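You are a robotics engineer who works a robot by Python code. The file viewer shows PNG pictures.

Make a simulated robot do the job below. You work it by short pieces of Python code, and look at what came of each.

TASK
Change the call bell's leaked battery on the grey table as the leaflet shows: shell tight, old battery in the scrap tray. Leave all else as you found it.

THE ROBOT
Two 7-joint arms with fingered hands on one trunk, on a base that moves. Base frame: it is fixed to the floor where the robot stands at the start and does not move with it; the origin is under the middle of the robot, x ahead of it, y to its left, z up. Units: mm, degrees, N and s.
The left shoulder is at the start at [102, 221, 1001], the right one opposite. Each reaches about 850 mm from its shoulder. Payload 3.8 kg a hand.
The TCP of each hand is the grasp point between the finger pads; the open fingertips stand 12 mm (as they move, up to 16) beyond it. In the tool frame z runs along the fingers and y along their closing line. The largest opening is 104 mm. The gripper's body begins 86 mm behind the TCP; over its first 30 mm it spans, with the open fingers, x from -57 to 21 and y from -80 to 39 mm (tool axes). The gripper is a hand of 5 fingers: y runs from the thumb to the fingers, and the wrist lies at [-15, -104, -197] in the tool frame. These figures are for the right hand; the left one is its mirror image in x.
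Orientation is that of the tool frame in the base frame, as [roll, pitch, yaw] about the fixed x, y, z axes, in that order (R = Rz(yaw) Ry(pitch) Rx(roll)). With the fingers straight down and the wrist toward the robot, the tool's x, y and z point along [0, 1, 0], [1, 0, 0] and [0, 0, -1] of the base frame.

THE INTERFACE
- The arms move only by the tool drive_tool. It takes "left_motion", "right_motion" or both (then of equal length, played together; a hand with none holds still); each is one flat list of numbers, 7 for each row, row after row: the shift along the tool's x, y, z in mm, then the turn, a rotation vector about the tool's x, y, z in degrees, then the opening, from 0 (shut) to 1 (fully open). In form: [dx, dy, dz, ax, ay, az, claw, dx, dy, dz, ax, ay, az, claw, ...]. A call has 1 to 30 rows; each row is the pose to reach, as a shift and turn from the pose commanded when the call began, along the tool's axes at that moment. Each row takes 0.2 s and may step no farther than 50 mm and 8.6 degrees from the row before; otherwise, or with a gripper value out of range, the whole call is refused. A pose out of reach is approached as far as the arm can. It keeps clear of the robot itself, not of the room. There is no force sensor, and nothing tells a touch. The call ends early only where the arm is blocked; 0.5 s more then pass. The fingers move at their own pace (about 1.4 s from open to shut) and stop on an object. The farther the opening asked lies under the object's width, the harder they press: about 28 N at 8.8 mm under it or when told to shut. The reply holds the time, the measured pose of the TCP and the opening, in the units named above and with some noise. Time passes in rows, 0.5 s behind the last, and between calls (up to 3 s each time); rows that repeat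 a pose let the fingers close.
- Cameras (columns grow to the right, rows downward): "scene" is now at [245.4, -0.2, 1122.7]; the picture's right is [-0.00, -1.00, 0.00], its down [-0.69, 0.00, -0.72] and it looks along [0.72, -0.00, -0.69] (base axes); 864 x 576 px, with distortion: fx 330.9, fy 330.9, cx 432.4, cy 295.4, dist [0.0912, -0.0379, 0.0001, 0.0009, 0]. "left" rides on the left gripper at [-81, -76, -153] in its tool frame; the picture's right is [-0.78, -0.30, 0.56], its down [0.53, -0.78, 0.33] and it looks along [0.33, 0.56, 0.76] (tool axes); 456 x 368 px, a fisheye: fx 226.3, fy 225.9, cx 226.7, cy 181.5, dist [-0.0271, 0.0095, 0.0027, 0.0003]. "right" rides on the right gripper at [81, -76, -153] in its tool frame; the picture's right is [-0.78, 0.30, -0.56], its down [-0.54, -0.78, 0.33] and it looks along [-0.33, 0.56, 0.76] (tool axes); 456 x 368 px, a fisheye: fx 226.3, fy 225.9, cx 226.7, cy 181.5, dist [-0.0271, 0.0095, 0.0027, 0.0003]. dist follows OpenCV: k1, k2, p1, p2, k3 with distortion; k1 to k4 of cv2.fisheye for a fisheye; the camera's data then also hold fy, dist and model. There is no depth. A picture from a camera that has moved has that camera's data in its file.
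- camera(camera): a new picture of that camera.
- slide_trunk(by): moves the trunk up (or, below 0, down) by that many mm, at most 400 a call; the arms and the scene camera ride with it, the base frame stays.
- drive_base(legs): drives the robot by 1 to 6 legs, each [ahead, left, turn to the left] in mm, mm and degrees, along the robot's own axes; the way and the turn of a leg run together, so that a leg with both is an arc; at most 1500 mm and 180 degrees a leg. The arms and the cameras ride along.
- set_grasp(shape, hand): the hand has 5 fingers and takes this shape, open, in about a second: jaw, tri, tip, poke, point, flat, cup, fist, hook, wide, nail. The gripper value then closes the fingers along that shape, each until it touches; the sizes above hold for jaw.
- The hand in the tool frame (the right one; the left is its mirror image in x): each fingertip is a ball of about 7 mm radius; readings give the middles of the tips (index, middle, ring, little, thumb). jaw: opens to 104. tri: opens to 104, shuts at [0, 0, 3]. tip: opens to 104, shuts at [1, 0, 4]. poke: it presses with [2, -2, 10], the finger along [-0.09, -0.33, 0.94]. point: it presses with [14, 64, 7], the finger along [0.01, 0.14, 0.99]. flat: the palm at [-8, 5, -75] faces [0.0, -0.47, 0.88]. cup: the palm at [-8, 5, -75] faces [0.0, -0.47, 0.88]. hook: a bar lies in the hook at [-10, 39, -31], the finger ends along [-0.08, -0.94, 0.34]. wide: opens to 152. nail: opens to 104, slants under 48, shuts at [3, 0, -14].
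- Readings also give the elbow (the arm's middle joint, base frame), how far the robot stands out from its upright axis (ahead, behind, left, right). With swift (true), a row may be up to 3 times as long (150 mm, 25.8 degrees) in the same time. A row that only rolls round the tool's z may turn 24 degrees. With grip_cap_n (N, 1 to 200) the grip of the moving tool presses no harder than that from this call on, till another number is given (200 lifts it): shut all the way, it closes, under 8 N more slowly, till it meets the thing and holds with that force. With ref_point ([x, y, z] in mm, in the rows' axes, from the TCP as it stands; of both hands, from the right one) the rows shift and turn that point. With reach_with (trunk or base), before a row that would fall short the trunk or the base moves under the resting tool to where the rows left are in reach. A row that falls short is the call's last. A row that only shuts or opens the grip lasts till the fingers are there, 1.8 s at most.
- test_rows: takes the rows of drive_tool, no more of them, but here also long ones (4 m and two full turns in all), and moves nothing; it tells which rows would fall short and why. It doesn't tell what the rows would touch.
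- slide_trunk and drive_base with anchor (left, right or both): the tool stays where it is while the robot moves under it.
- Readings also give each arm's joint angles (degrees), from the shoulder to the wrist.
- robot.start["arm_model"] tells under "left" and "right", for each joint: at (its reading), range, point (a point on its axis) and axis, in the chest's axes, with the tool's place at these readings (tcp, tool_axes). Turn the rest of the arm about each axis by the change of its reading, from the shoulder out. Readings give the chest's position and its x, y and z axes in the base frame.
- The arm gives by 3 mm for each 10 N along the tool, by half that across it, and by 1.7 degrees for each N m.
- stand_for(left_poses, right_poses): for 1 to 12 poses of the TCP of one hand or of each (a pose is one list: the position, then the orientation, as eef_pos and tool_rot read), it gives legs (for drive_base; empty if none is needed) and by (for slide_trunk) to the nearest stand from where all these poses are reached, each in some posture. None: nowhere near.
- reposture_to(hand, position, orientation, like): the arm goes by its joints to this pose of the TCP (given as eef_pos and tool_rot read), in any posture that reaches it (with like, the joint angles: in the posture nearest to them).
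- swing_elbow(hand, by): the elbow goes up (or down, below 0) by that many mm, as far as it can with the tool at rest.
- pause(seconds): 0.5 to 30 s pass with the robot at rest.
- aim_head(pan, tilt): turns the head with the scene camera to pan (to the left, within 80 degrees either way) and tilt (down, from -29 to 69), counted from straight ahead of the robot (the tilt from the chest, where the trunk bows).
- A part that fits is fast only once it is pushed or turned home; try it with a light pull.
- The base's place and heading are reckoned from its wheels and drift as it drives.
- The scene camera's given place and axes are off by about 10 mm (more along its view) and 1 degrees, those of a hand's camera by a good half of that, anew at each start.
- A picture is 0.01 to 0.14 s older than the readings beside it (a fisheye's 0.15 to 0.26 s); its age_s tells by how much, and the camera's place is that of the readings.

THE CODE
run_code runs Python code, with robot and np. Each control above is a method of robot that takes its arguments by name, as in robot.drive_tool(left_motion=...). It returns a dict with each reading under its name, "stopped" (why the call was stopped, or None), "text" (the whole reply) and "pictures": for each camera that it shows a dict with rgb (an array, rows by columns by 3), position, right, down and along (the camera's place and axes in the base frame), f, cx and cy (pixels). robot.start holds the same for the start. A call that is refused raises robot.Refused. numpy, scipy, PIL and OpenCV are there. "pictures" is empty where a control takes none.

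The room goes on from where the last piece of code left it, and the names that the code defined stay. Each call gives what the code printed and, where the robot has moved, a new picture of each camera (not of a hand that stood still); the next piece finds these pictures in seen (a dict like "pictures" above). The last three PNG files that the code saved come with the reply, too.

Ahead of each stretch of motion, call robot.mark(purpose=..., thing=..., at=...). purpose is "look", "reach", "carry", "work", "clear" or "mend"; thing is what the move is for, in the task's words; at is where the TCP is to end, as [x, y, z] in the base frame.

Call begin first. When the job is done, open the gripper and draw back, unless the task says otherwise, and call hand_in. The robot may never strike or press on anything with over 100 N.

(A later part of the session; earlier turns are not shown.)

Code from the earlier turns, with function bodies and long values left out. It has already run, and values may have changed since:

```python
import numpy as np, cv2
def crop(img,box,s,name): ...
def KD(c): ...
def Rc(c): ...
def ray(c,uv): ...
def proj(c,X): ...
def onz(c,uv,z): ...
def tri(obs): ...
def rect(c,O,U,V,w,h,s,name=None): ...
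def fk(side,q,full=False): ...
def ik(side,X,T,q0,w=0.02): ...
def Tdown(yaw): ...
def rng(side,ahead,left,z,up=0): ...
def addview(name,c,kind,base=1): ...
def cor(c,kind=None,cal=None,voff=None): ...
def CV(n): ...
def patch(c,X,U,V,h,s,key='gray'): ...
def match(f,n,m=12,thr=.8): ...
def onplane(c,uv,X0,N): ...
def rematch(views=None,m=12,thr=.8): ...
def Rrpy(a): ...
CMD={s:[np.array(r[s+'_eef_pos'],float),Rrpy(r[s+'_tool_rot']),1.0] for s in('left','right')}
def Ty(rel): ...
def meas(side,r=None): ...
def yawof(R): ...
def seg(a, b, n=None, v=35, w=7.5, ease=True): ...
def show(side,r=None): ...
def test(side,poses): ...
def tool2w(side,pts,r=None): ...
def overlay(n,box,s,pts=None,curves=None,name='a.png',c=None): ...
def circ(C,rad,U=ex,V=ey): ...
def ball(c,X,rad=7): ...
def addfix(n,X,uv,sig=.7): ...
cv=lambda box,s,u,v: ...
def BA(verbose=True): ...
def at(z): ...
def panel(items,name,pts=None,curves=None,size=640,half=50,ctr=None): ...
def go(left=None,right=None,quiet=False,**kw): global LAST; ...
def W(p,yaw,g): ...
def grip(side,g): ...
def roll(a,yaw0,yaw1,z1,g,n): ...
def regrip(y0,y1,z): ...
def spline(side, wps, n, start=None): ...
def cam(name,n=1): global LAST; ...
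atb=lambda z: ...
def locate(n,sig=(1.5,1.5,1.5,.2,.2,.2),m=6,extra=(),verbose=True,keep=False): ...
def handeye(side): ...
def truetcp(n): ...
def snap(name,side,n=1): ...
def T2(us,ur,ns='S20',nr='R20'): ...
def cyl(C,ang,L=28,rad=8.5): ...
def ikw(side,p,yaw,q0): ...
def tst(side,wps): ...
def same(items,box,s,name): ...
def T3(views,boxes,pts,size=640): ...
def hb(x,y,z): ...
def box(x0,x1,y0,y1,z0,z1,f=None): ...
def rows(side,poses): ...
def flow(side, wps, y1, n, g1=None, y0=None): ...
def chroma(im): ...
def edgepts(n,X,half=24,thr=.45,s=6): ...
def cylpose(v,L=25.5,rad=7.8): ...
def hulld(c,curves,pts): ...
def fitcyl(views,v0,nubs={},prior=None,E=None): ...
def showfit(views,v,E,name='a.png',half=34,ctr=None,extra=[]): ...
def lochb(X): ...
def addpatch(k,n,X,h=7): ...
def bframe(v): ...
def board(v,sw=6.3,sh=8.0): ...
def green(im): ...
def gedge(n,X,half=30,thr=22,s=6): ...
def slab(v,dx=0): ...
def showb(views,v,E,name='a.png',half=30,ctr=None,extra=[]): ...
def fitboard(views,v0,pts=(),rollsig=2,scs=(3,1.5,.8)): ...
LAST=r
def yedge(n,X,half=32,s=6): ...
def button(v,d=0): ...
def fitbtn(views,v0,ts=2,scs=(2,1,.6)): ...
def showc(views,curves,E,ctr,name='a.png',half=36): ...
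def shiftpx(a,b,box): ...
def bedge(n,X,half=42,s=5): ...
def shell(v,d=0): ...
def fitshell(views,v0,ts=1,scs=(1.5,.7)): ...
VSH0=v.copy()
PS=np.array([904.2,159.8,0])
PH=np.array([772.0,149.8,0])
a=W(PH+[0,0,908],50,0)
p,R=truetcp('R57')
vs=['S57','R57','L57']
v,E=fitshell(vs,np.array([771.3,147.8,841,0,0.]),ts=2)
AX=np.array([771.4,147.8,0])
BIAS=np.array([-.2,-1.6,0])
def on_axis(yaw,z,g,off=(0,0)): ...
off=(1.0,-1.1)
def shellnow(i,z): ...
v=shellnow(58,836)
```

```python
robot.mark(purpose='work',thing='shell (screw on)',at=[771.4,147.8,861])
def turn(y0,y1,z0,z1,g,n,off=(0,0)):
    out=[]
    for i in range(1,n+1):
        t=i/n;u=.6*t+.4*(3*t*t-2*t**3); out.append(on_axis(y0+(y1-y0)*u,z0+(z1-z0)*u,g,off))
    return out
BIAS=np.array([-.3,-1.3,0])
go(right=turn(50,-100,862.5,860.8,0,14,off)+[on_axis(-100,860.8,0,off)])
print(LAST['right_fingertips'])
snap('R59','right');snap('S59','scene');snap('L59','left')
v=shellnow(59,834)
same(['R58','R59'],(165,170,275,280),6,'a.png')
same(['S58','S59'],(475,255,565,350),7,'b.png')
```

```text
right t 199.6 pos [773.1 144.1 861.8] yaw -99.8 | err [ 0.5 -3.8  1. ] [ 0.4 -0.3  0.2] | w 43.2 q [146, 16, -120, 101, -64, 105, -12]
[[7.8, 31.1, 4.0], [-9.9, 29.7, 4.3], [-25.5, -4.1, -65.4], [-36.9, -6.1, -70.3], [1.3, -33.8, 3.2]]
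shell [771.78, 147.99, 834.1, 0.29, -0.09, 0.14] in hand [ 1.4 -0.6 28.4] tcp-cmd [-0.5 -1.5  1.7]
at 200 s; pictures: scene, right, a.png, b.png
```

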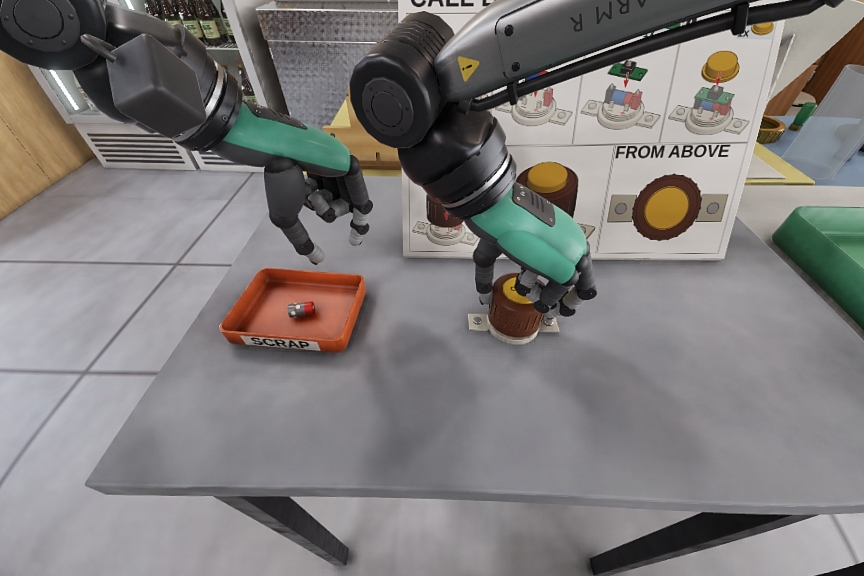

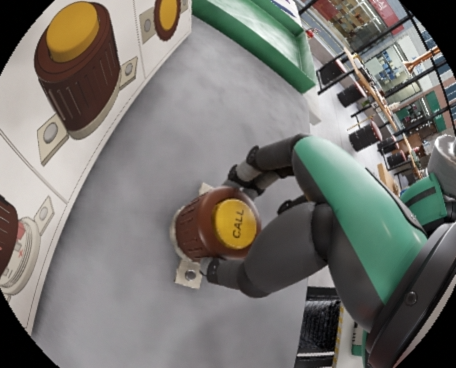

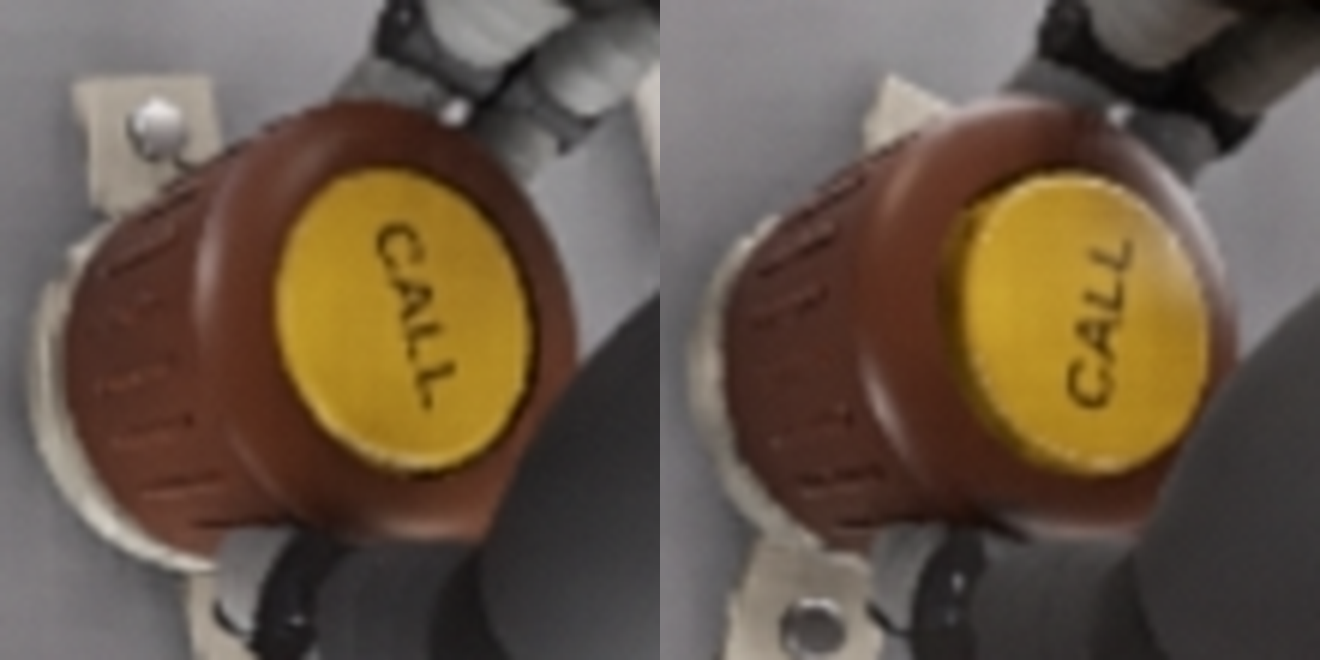

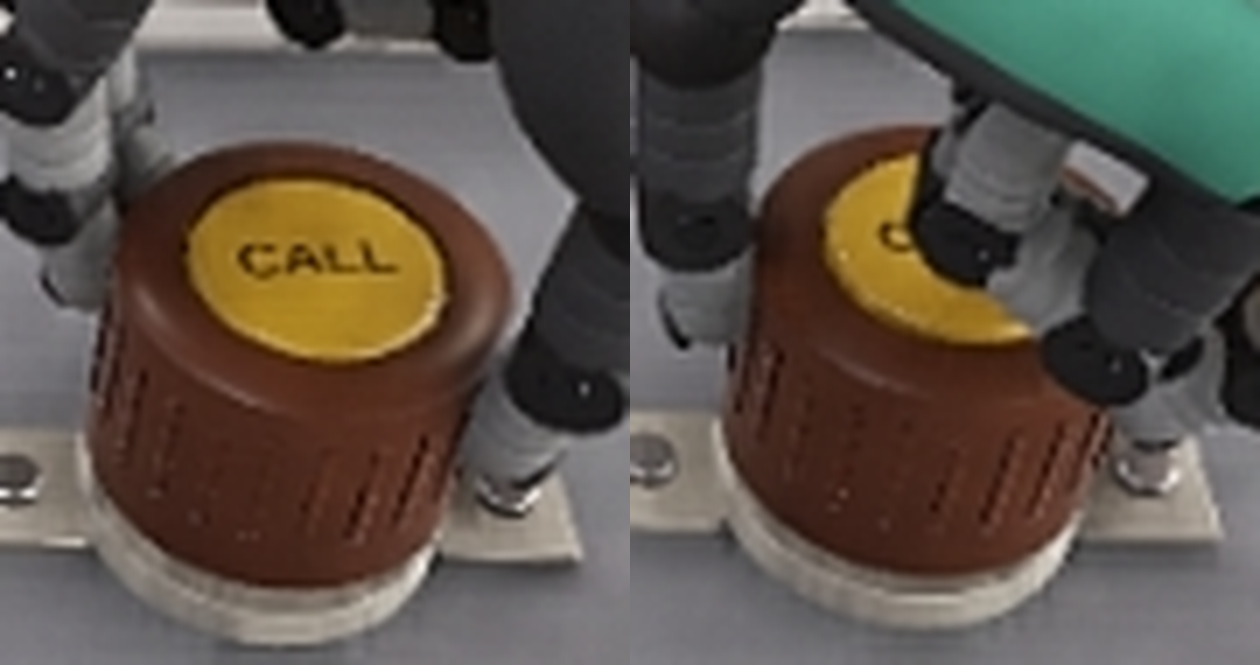

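```python
def regrip2(y0,y1,z):
    z0=CMD['right'][0][2]
    go(right=grip('right',.72),quiet=True)
    go(right=turn(y0,y1,z0,z,.72,int(np.ceil(abs(y1-y0)/17))),quiet=True)
    go(right=grip('right',0))
for i,z in((60,861.5),(61,860.5)):
    regrip2(-100,50,z)
    snap('R%da'%i,'right')
    go(right=turn(50,-100,z-.5,z-2,0,12)+[on_axis(-100,z-2,0)])
    snap('R%d'%i,'right');snap('S%d'%i,'scene');snap('L%d'%i,'left')
    v=shellnow(i,832)
same(['R61a','R61'],(165,170,275,280),6,'a.png')
same(['S59','S60','S61'],(475,255,565,350),7,'b.png')
```

```text
right t 205.3 pos [772.2 147.3 860.6] yaw 50.1 | err [ 0.5 -1.8 -0.9] [ 0.2 -0.1  0.1] | w 44.8 q [145, 62, -117, 128, -83, 48, -166]
right t 208.4 pos [770.8 146.2 859.3] yaw -100.0 | err [-0.9 -2.9 -0.2] [ 0.2 -0.2 -0. ] | w 43.4 q [146, 16, -121, 101, -64, 105, -12]
shell [771.45, 148.49, 832.44, 0.23, 0.19, 0.12] in hand [ 0.1  0.6 25.6] tcp-cmd [-0.9 -0.7 -1.4]
right t 213.9 pos [771.3 149.3 859.9] yaw 50.3 | err [-0.4  0.2 -0.6] [ 0.3 -0.1  0.3] | w 54.8 q [142, 62, -116, 128, -84, 48, -166]
right t 216.8 pos [771.1 147.4 857.7] yaw -99.7 | err [-0.6 -1.7 -0.8] [ 0.  -0.4  0.3] | w 43.6 q [145, 16, -120, 101, -64, 105, -12]
shell [771.26, 148.42, 831.36, 0.34, 0.36, 0.14] in hand [ 0.2  0.5 25.3] tcp-cmd [-1.2 -0.8 -1.9]
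at 217 s; pictures: scene, right, a.png, b.png
```

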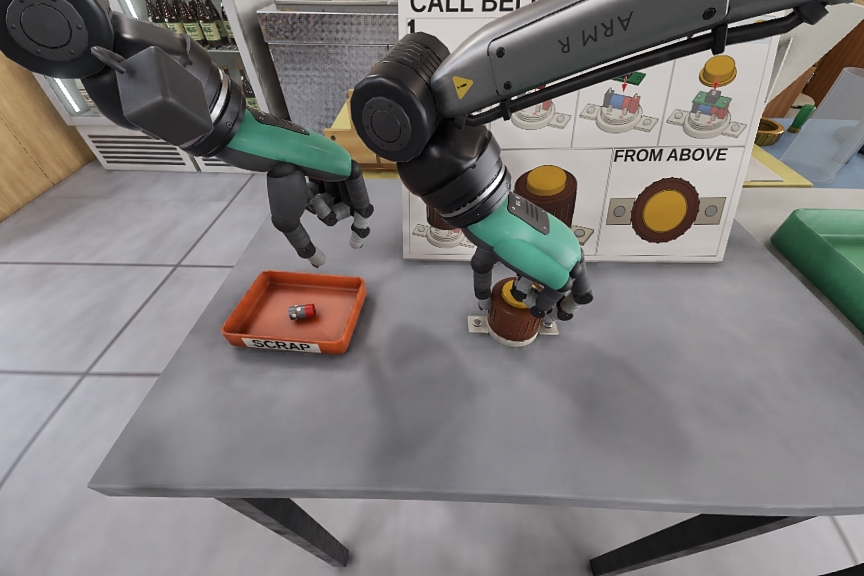

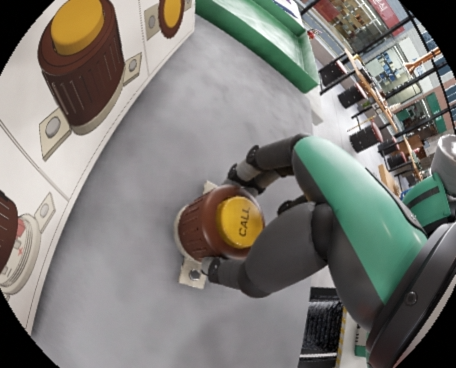

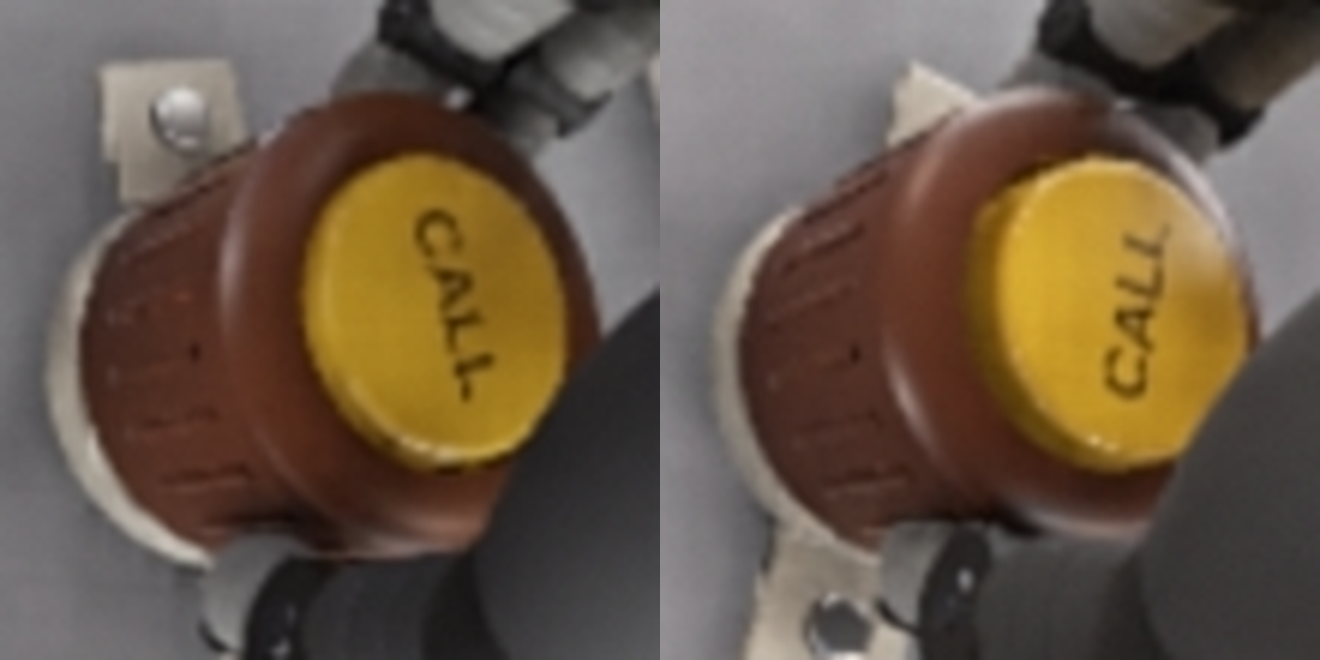

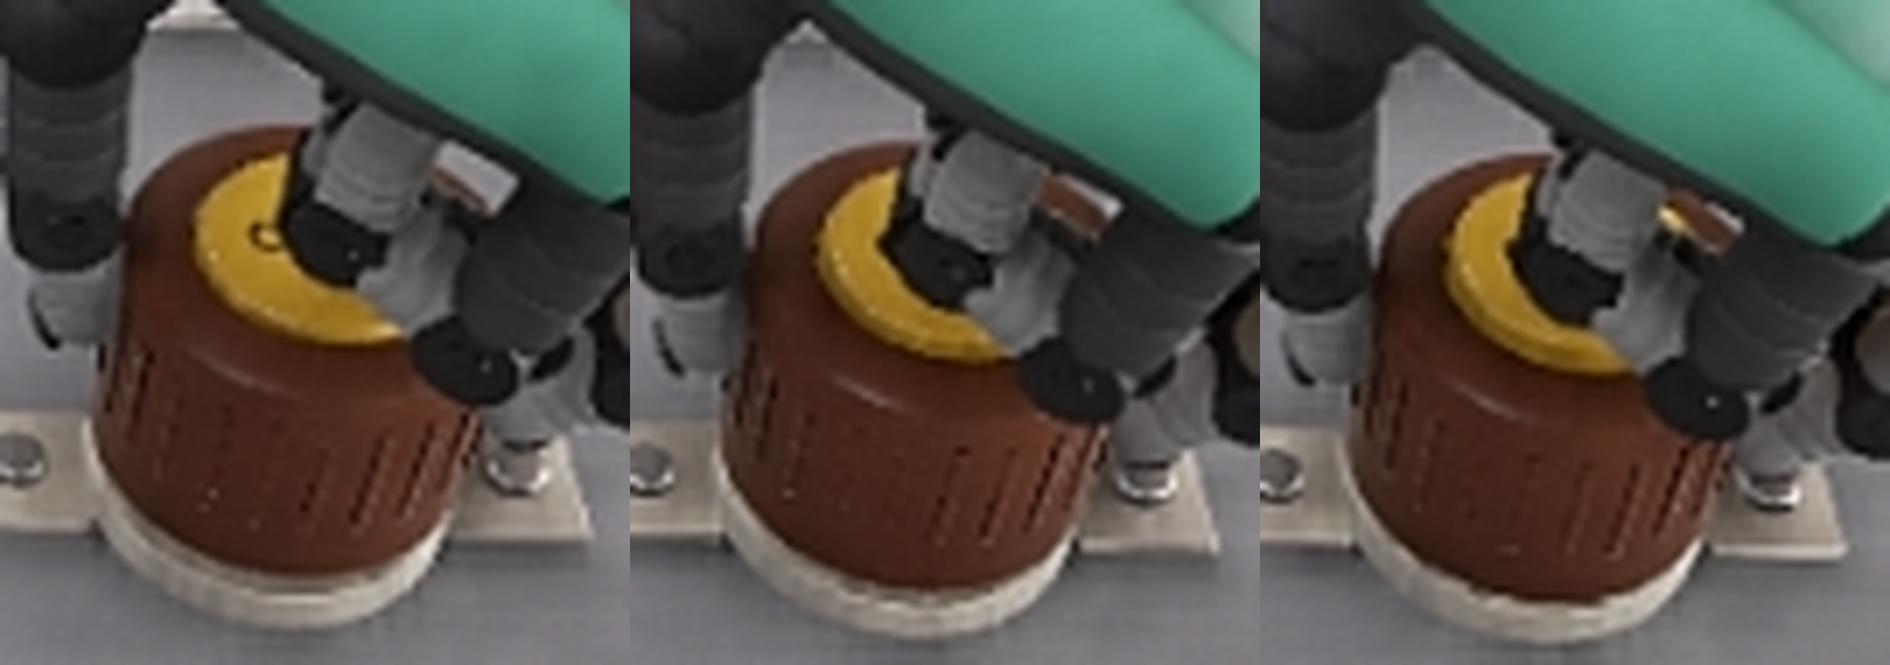

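```python
def lag(): return (yawof(meas('right')[1])-yawof(CMD['right'][1])+180)%360-180
regrip2(-100,50,860.5)
snap('R62a','right')
go(right=turn(50,-25,860.3,859.8,0,7)); print('lag',lag(),LAST['right_fingertips'])
snap('R62b','right')
if lag()<1.0:
    go(right=turn(-25,-100,859.8,859.2,0,7)+[on_axis(-100,859.2,0)]); print('lag',lag(),LAST['right_fingertips'])
snap('R62','right');snap('S62','scene');snap('L62','left')
v=shellnow(62,830)
same(['R62a','R62b','R62'],(165,170,275,280),5.5,'a.png')
same(['S5g','S61','S62'],(475,255,565,350),7,'b.png')
```

```text
right t 222.4 pos [771.1 148.1 859.9] yaw 50.2 | err [-0.6 -1.  -0.6] [ 0.4 -0.   0.2] | w 53.8 q [142, 62, -115, 128, -84, 48, -166]
right t 224.5 pos [771.9 149.  859.4] yaw -24.7 | err [ 0.2 -0.1 -0.4] [ 0.1 -0.2  0.3] | w 42.6 q [146, 39, -114, 130, -103, 86, -68]
lag 0.30034906709093434 [[9.6, 30.2, 3.8], [-8.7, 31.4, 3.5], [-25.4, -5.1, -65.8], [-37.0, -4.8, -70.0], [0.6, -33.5, 3.5]]
right t 226.4 pos [772.6 147.3 858.9] yaw -100.0 | err [ 0.9 -1.8 -0.3] [ 0.  -0.5 -0. ] | w 42.4 q [145, 16, -120, 101, -64, 105, -12]
lag -0.0008726863359527215 [[9.6, 30.2, 3.8], [-8.7, 31.4, 3.5], [-25.1, -3.5, -66.0], [-37.0, -4.8, -70.0], [-0.2, -32.9, 3.5]]
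shell [771.38, 148.22, 830.36, 0.43, 0.14, 0.08] in hand [ 0.6  0.4 27.4] tcp-cmd [-0.9 -1.4 -1.4]
at 226 s; pictures: scene, a.png, b.png
```

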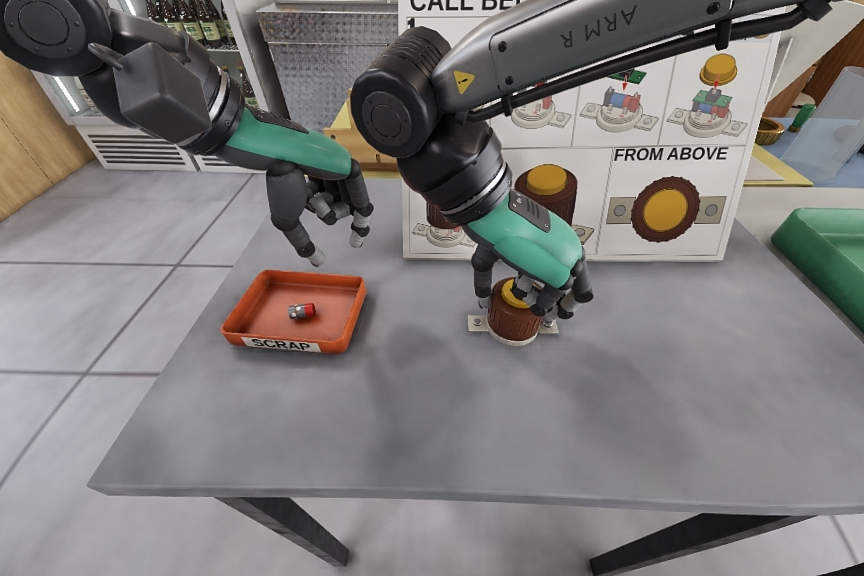

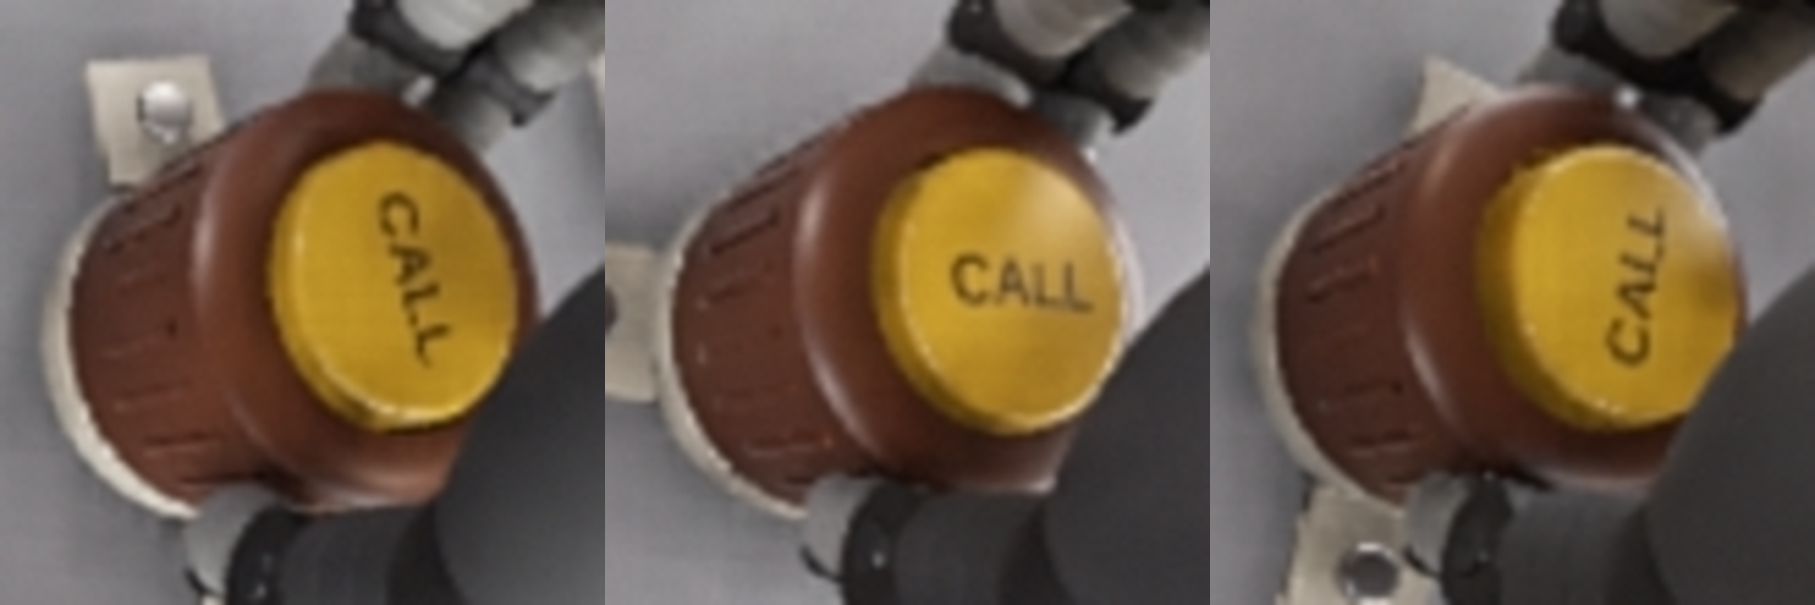

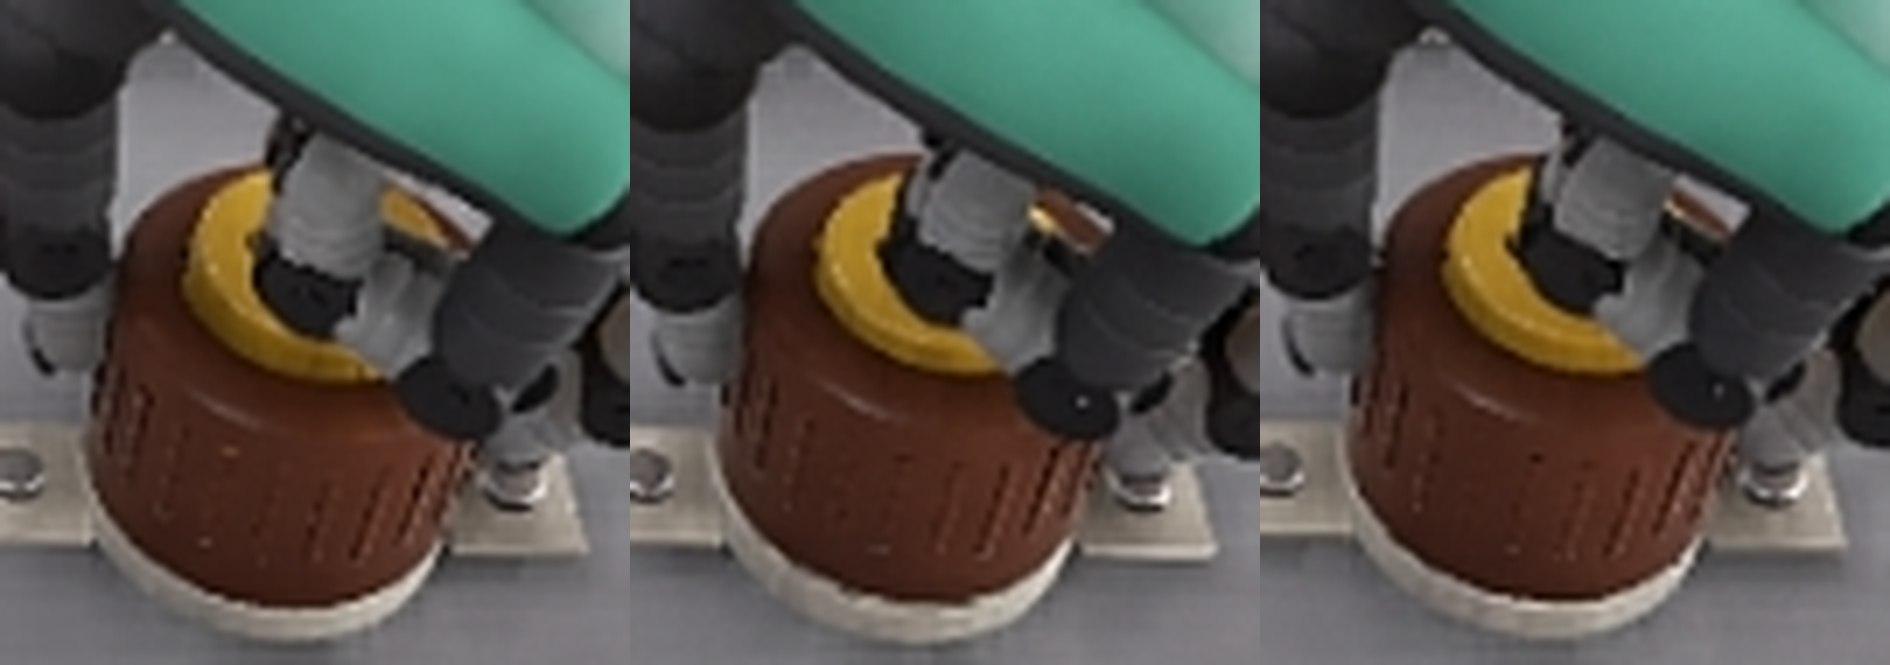

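```python
regrip2(-100,50,859.5)
snap('R63a','right'); y=50; names=['R63a']
for k,(y1,n) in enumerate([(-17.5,6),(-55,4),(-77.5,3),(-100,3)]):
    go(right=turn(y,y1,CMD['right'][0][2],CMD['right'][0][2]-.15,0,n)); y=y1
    print('lag',round(lag(),2),LAST['right_fingertips'][0],LAST['right_fingertips'][1],LAST['right_fingertips'][4])
    snap('R63_%d'%k,'right'); names.append('R63_%d'%k)
    if lag()>1.0 or LAST['stopped']: break
snap('R63','right');snap('S63','scene');snap('L63','left')
v=shellnow(63,829.5)
same(names,(172,180,242,275),5.4,'a.png')
```

```text
right t 232.6 pos [772.  147.3 858.5] yaw 50.3 | err [ 0.3 -1.8 -1. ] [-0.2 -0.1  0.3] | w 44.4 q [146, 62, -118, 128, -82, 48, -166]
right t 234.4 pos [772.  146.8 858.2] yaw -17.2 | err [ 0.3 -2.3 -1.1] [ 0.  -0.2  0.3] | w 43.5 q [147, 42, -115, 132, -104, 82, -75]
lag 0.3 [9.7, 32.7, 3.4] [-9.1, 31.3, 3.7] [0.2, -33.0, 2.6]
right t 235.6 pos [771.7 146.8 858. ] yaw -54.6 | err [ 0.  -2.3 -1.2] [ 0.2 -0.1  0.4] | w 43.1 q [145, 28, -113, 120, -90, 98, -42]
lag 0.4 [9.7, 32.7, 3.4] [-9.7, 30.9, 3.3] [-1.8, -32.5, 3.4]
right t 236.6 pos [771.8 147.8 858. ] yaw -76.6 | err [ 0.1 -1.3 -1.1] [ 0.  -0.2  0.9] | w 42.6 q [145, 21, -116, 111, -78, 103, -26]
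lag 0.9 [10.2, 31.1, 4.1] [-7.4, 31.8, 4.1] [-3.0, -32.9, 2.8]
right t 237.5 pos [772.3 147.8 856.9] yaw -97.3 | err [ 0.6 -1.3 -2. ] [ 0.2 -0.7  2.7] | w 38.8 q [144, 17, -118, 102, -67, 107, -12]
lag 2.7 [11.9, 28.6, 4.7] [-6.2, 31.5, 5.1] [-12.8, -31.6, 1.6]
shell [771.41, 149.0, 828.39, 0.54, 0.0, 0.19] in hand [-1.9  0.8 26.6] tcp-cmd [-1.1  1.9 -3.9]
at 238 s; pictures: scene, right, a.png
```

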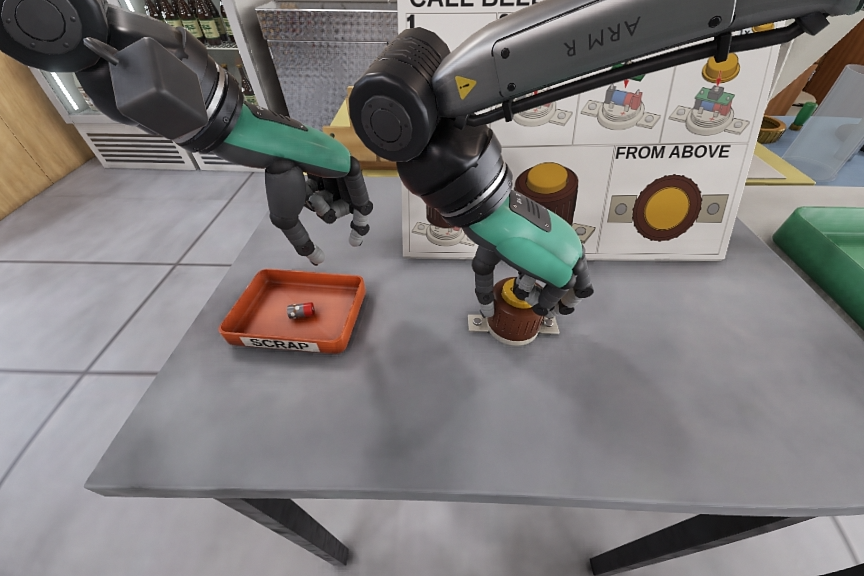

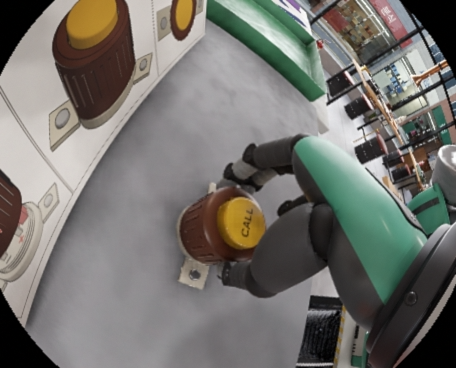

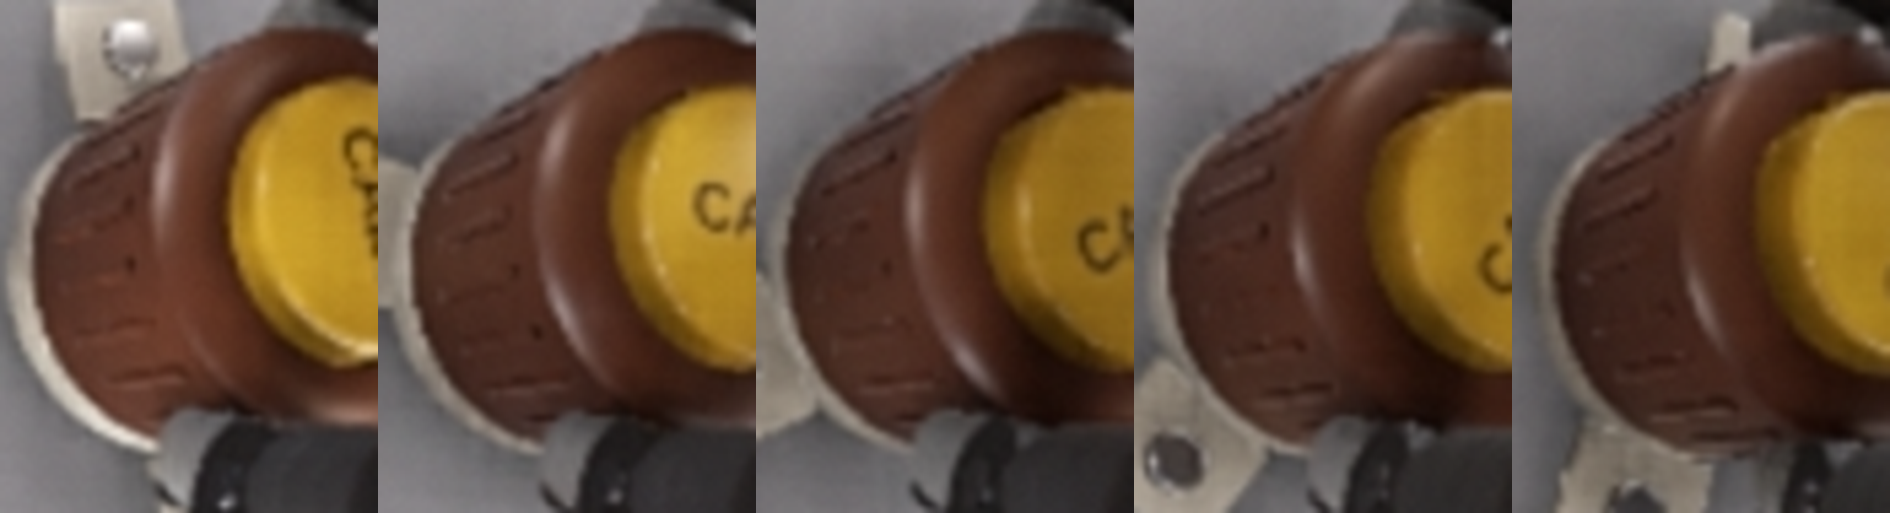

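```python
robot.mark(purpose='clear',thing='shell',at=[900,165,975])
go(right=grip('right',.8))
c0=CMD['right'][0]
pr=seg(CMD['right'],W([c0[0],c0[1],905],-100,.9),n=3,ease=False)
s=CMD['right']; CMD['right']=pr[-1]; pr+=flow('right',[(790,150,945),(850,158,970),(920,168,978)],-10,14,g1=1.); CMD['right']=s
pl=spline('left',[([565,182,940],-42,.7),([520,165,975],-25,1.)],10)
t=robot.test_rows(right_motion=rows('right',pr),left_motion=rows('left',pl+[pl[-1]]*(len(pr)-len(pl)))); print(t['text'])
if 'every row' in t['text']:
    go(right=pr+[pr[-1]],left=pl)
    snap('R64','right');snap('S64','scene');snap('L64','left')
    v=shellnow(64,829.5)
    print('at start',np.round(VSH0,2).tolist())
    panel(['S2','S64','R64'],'a.png',None,None,640,half=52)
```

```text
right t 239.3 pos [771.6 147.4 858.7] yaw -99.7 | err [-0.1 -1.7 -0.2] [ 0.  -0.3  0.3] | w 81.0 q [143, 17, -118, 101, -66, 107, -11]
every row is in reach
left fingertips at the last pose, as now bent (base frame): [[530.0, 184.0, 971.0], [510.0, 164.0, 1022.0], [494.0, 168.0, 1031.0], [482.0, 173.0, 1037.0], [510.0, 144.0, 972.0]]
right fingertips at the last pose, as now bent (base frame): [[919.0, 217.0, 974.0], [937.0, 214.0, 974.0], [943.0, 156.0, 1034.0], [953.0, 153.0, 1041.0], [911.0, 119.0, 975.0]]
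left t 243.1 pos [520.6 164.9 977. ] yaw -25.1 | err [ 0.6 -0.1  2. ] [-0.5  0.2 -0.1] | w 97.9 q [152, 64, -104, 124, 98, -71, 38]
right t 243.1 pos [920.1 167.5 978.3] yaw -9.8 | err [ 0.1 -0.5  0.3] [ 0.  -0.5  0.2] | w 99.5 q [153, 72, -104, 125, -95, 88, -120]
shell [771.41, 148.45, 829.18, 0.57, 0.7, 0.2] in hand [142.4 -44.7 147.1] tcp-cmd [-1.2 -0.8 -1. ]
at start [771.41, 147.65, 829.86, -0.0, -0.05, 0.1]
S2 (465, 255, 567, 357) 6.275
S64 (465, 252, 567, 354) 6.275
R64 (5, 164, 99, 258) 6.809
at 243 s; pictures: scene, right, left, a.png
```

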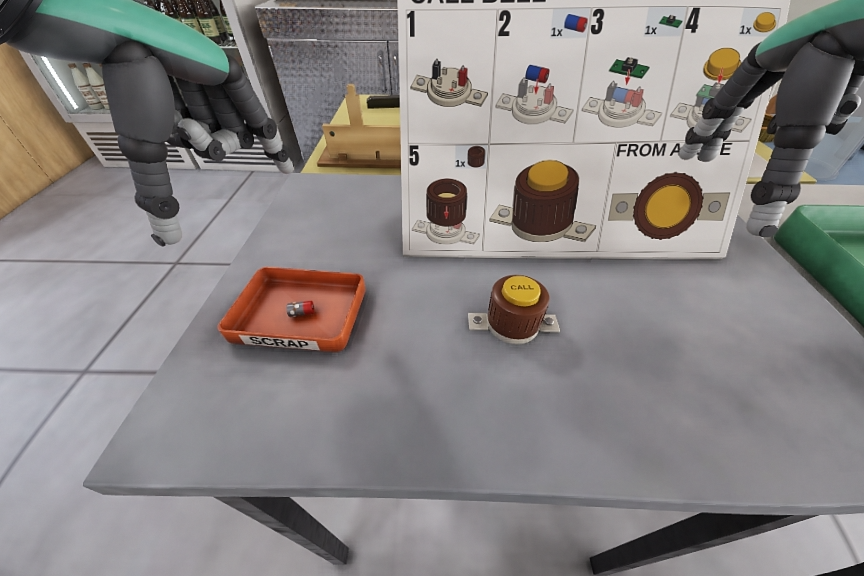

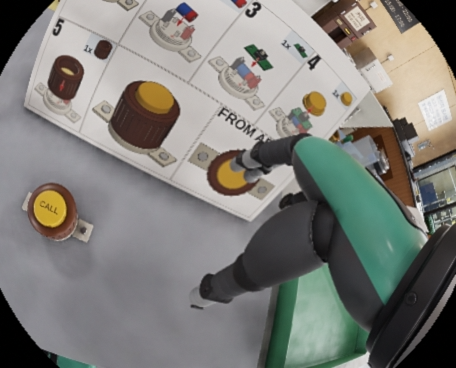

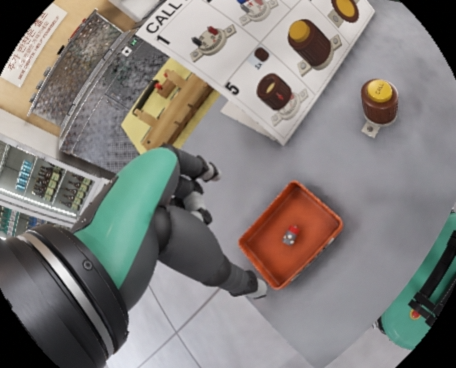

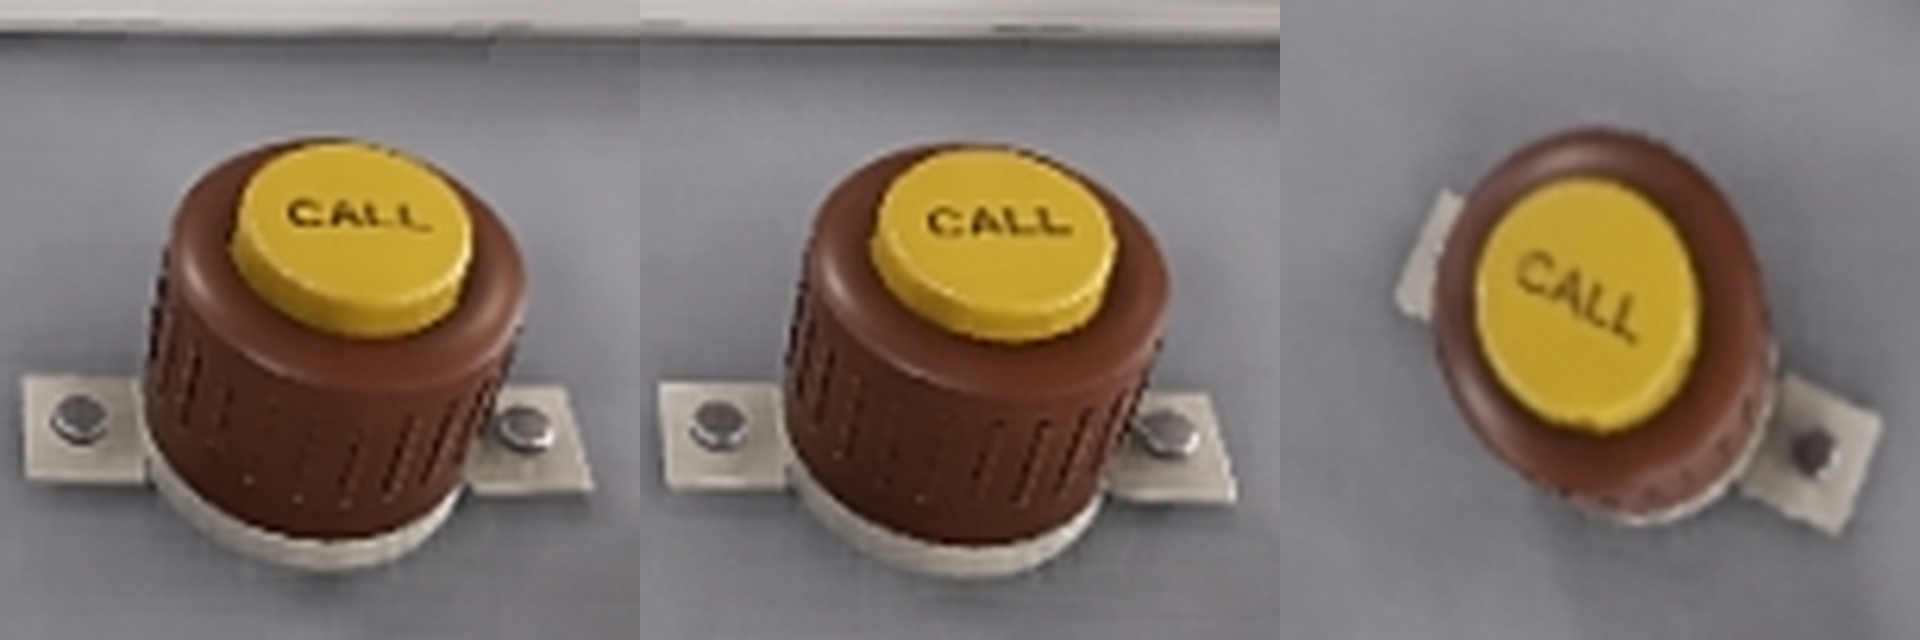

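Request:
hand_in()

```text
Handed in.
```

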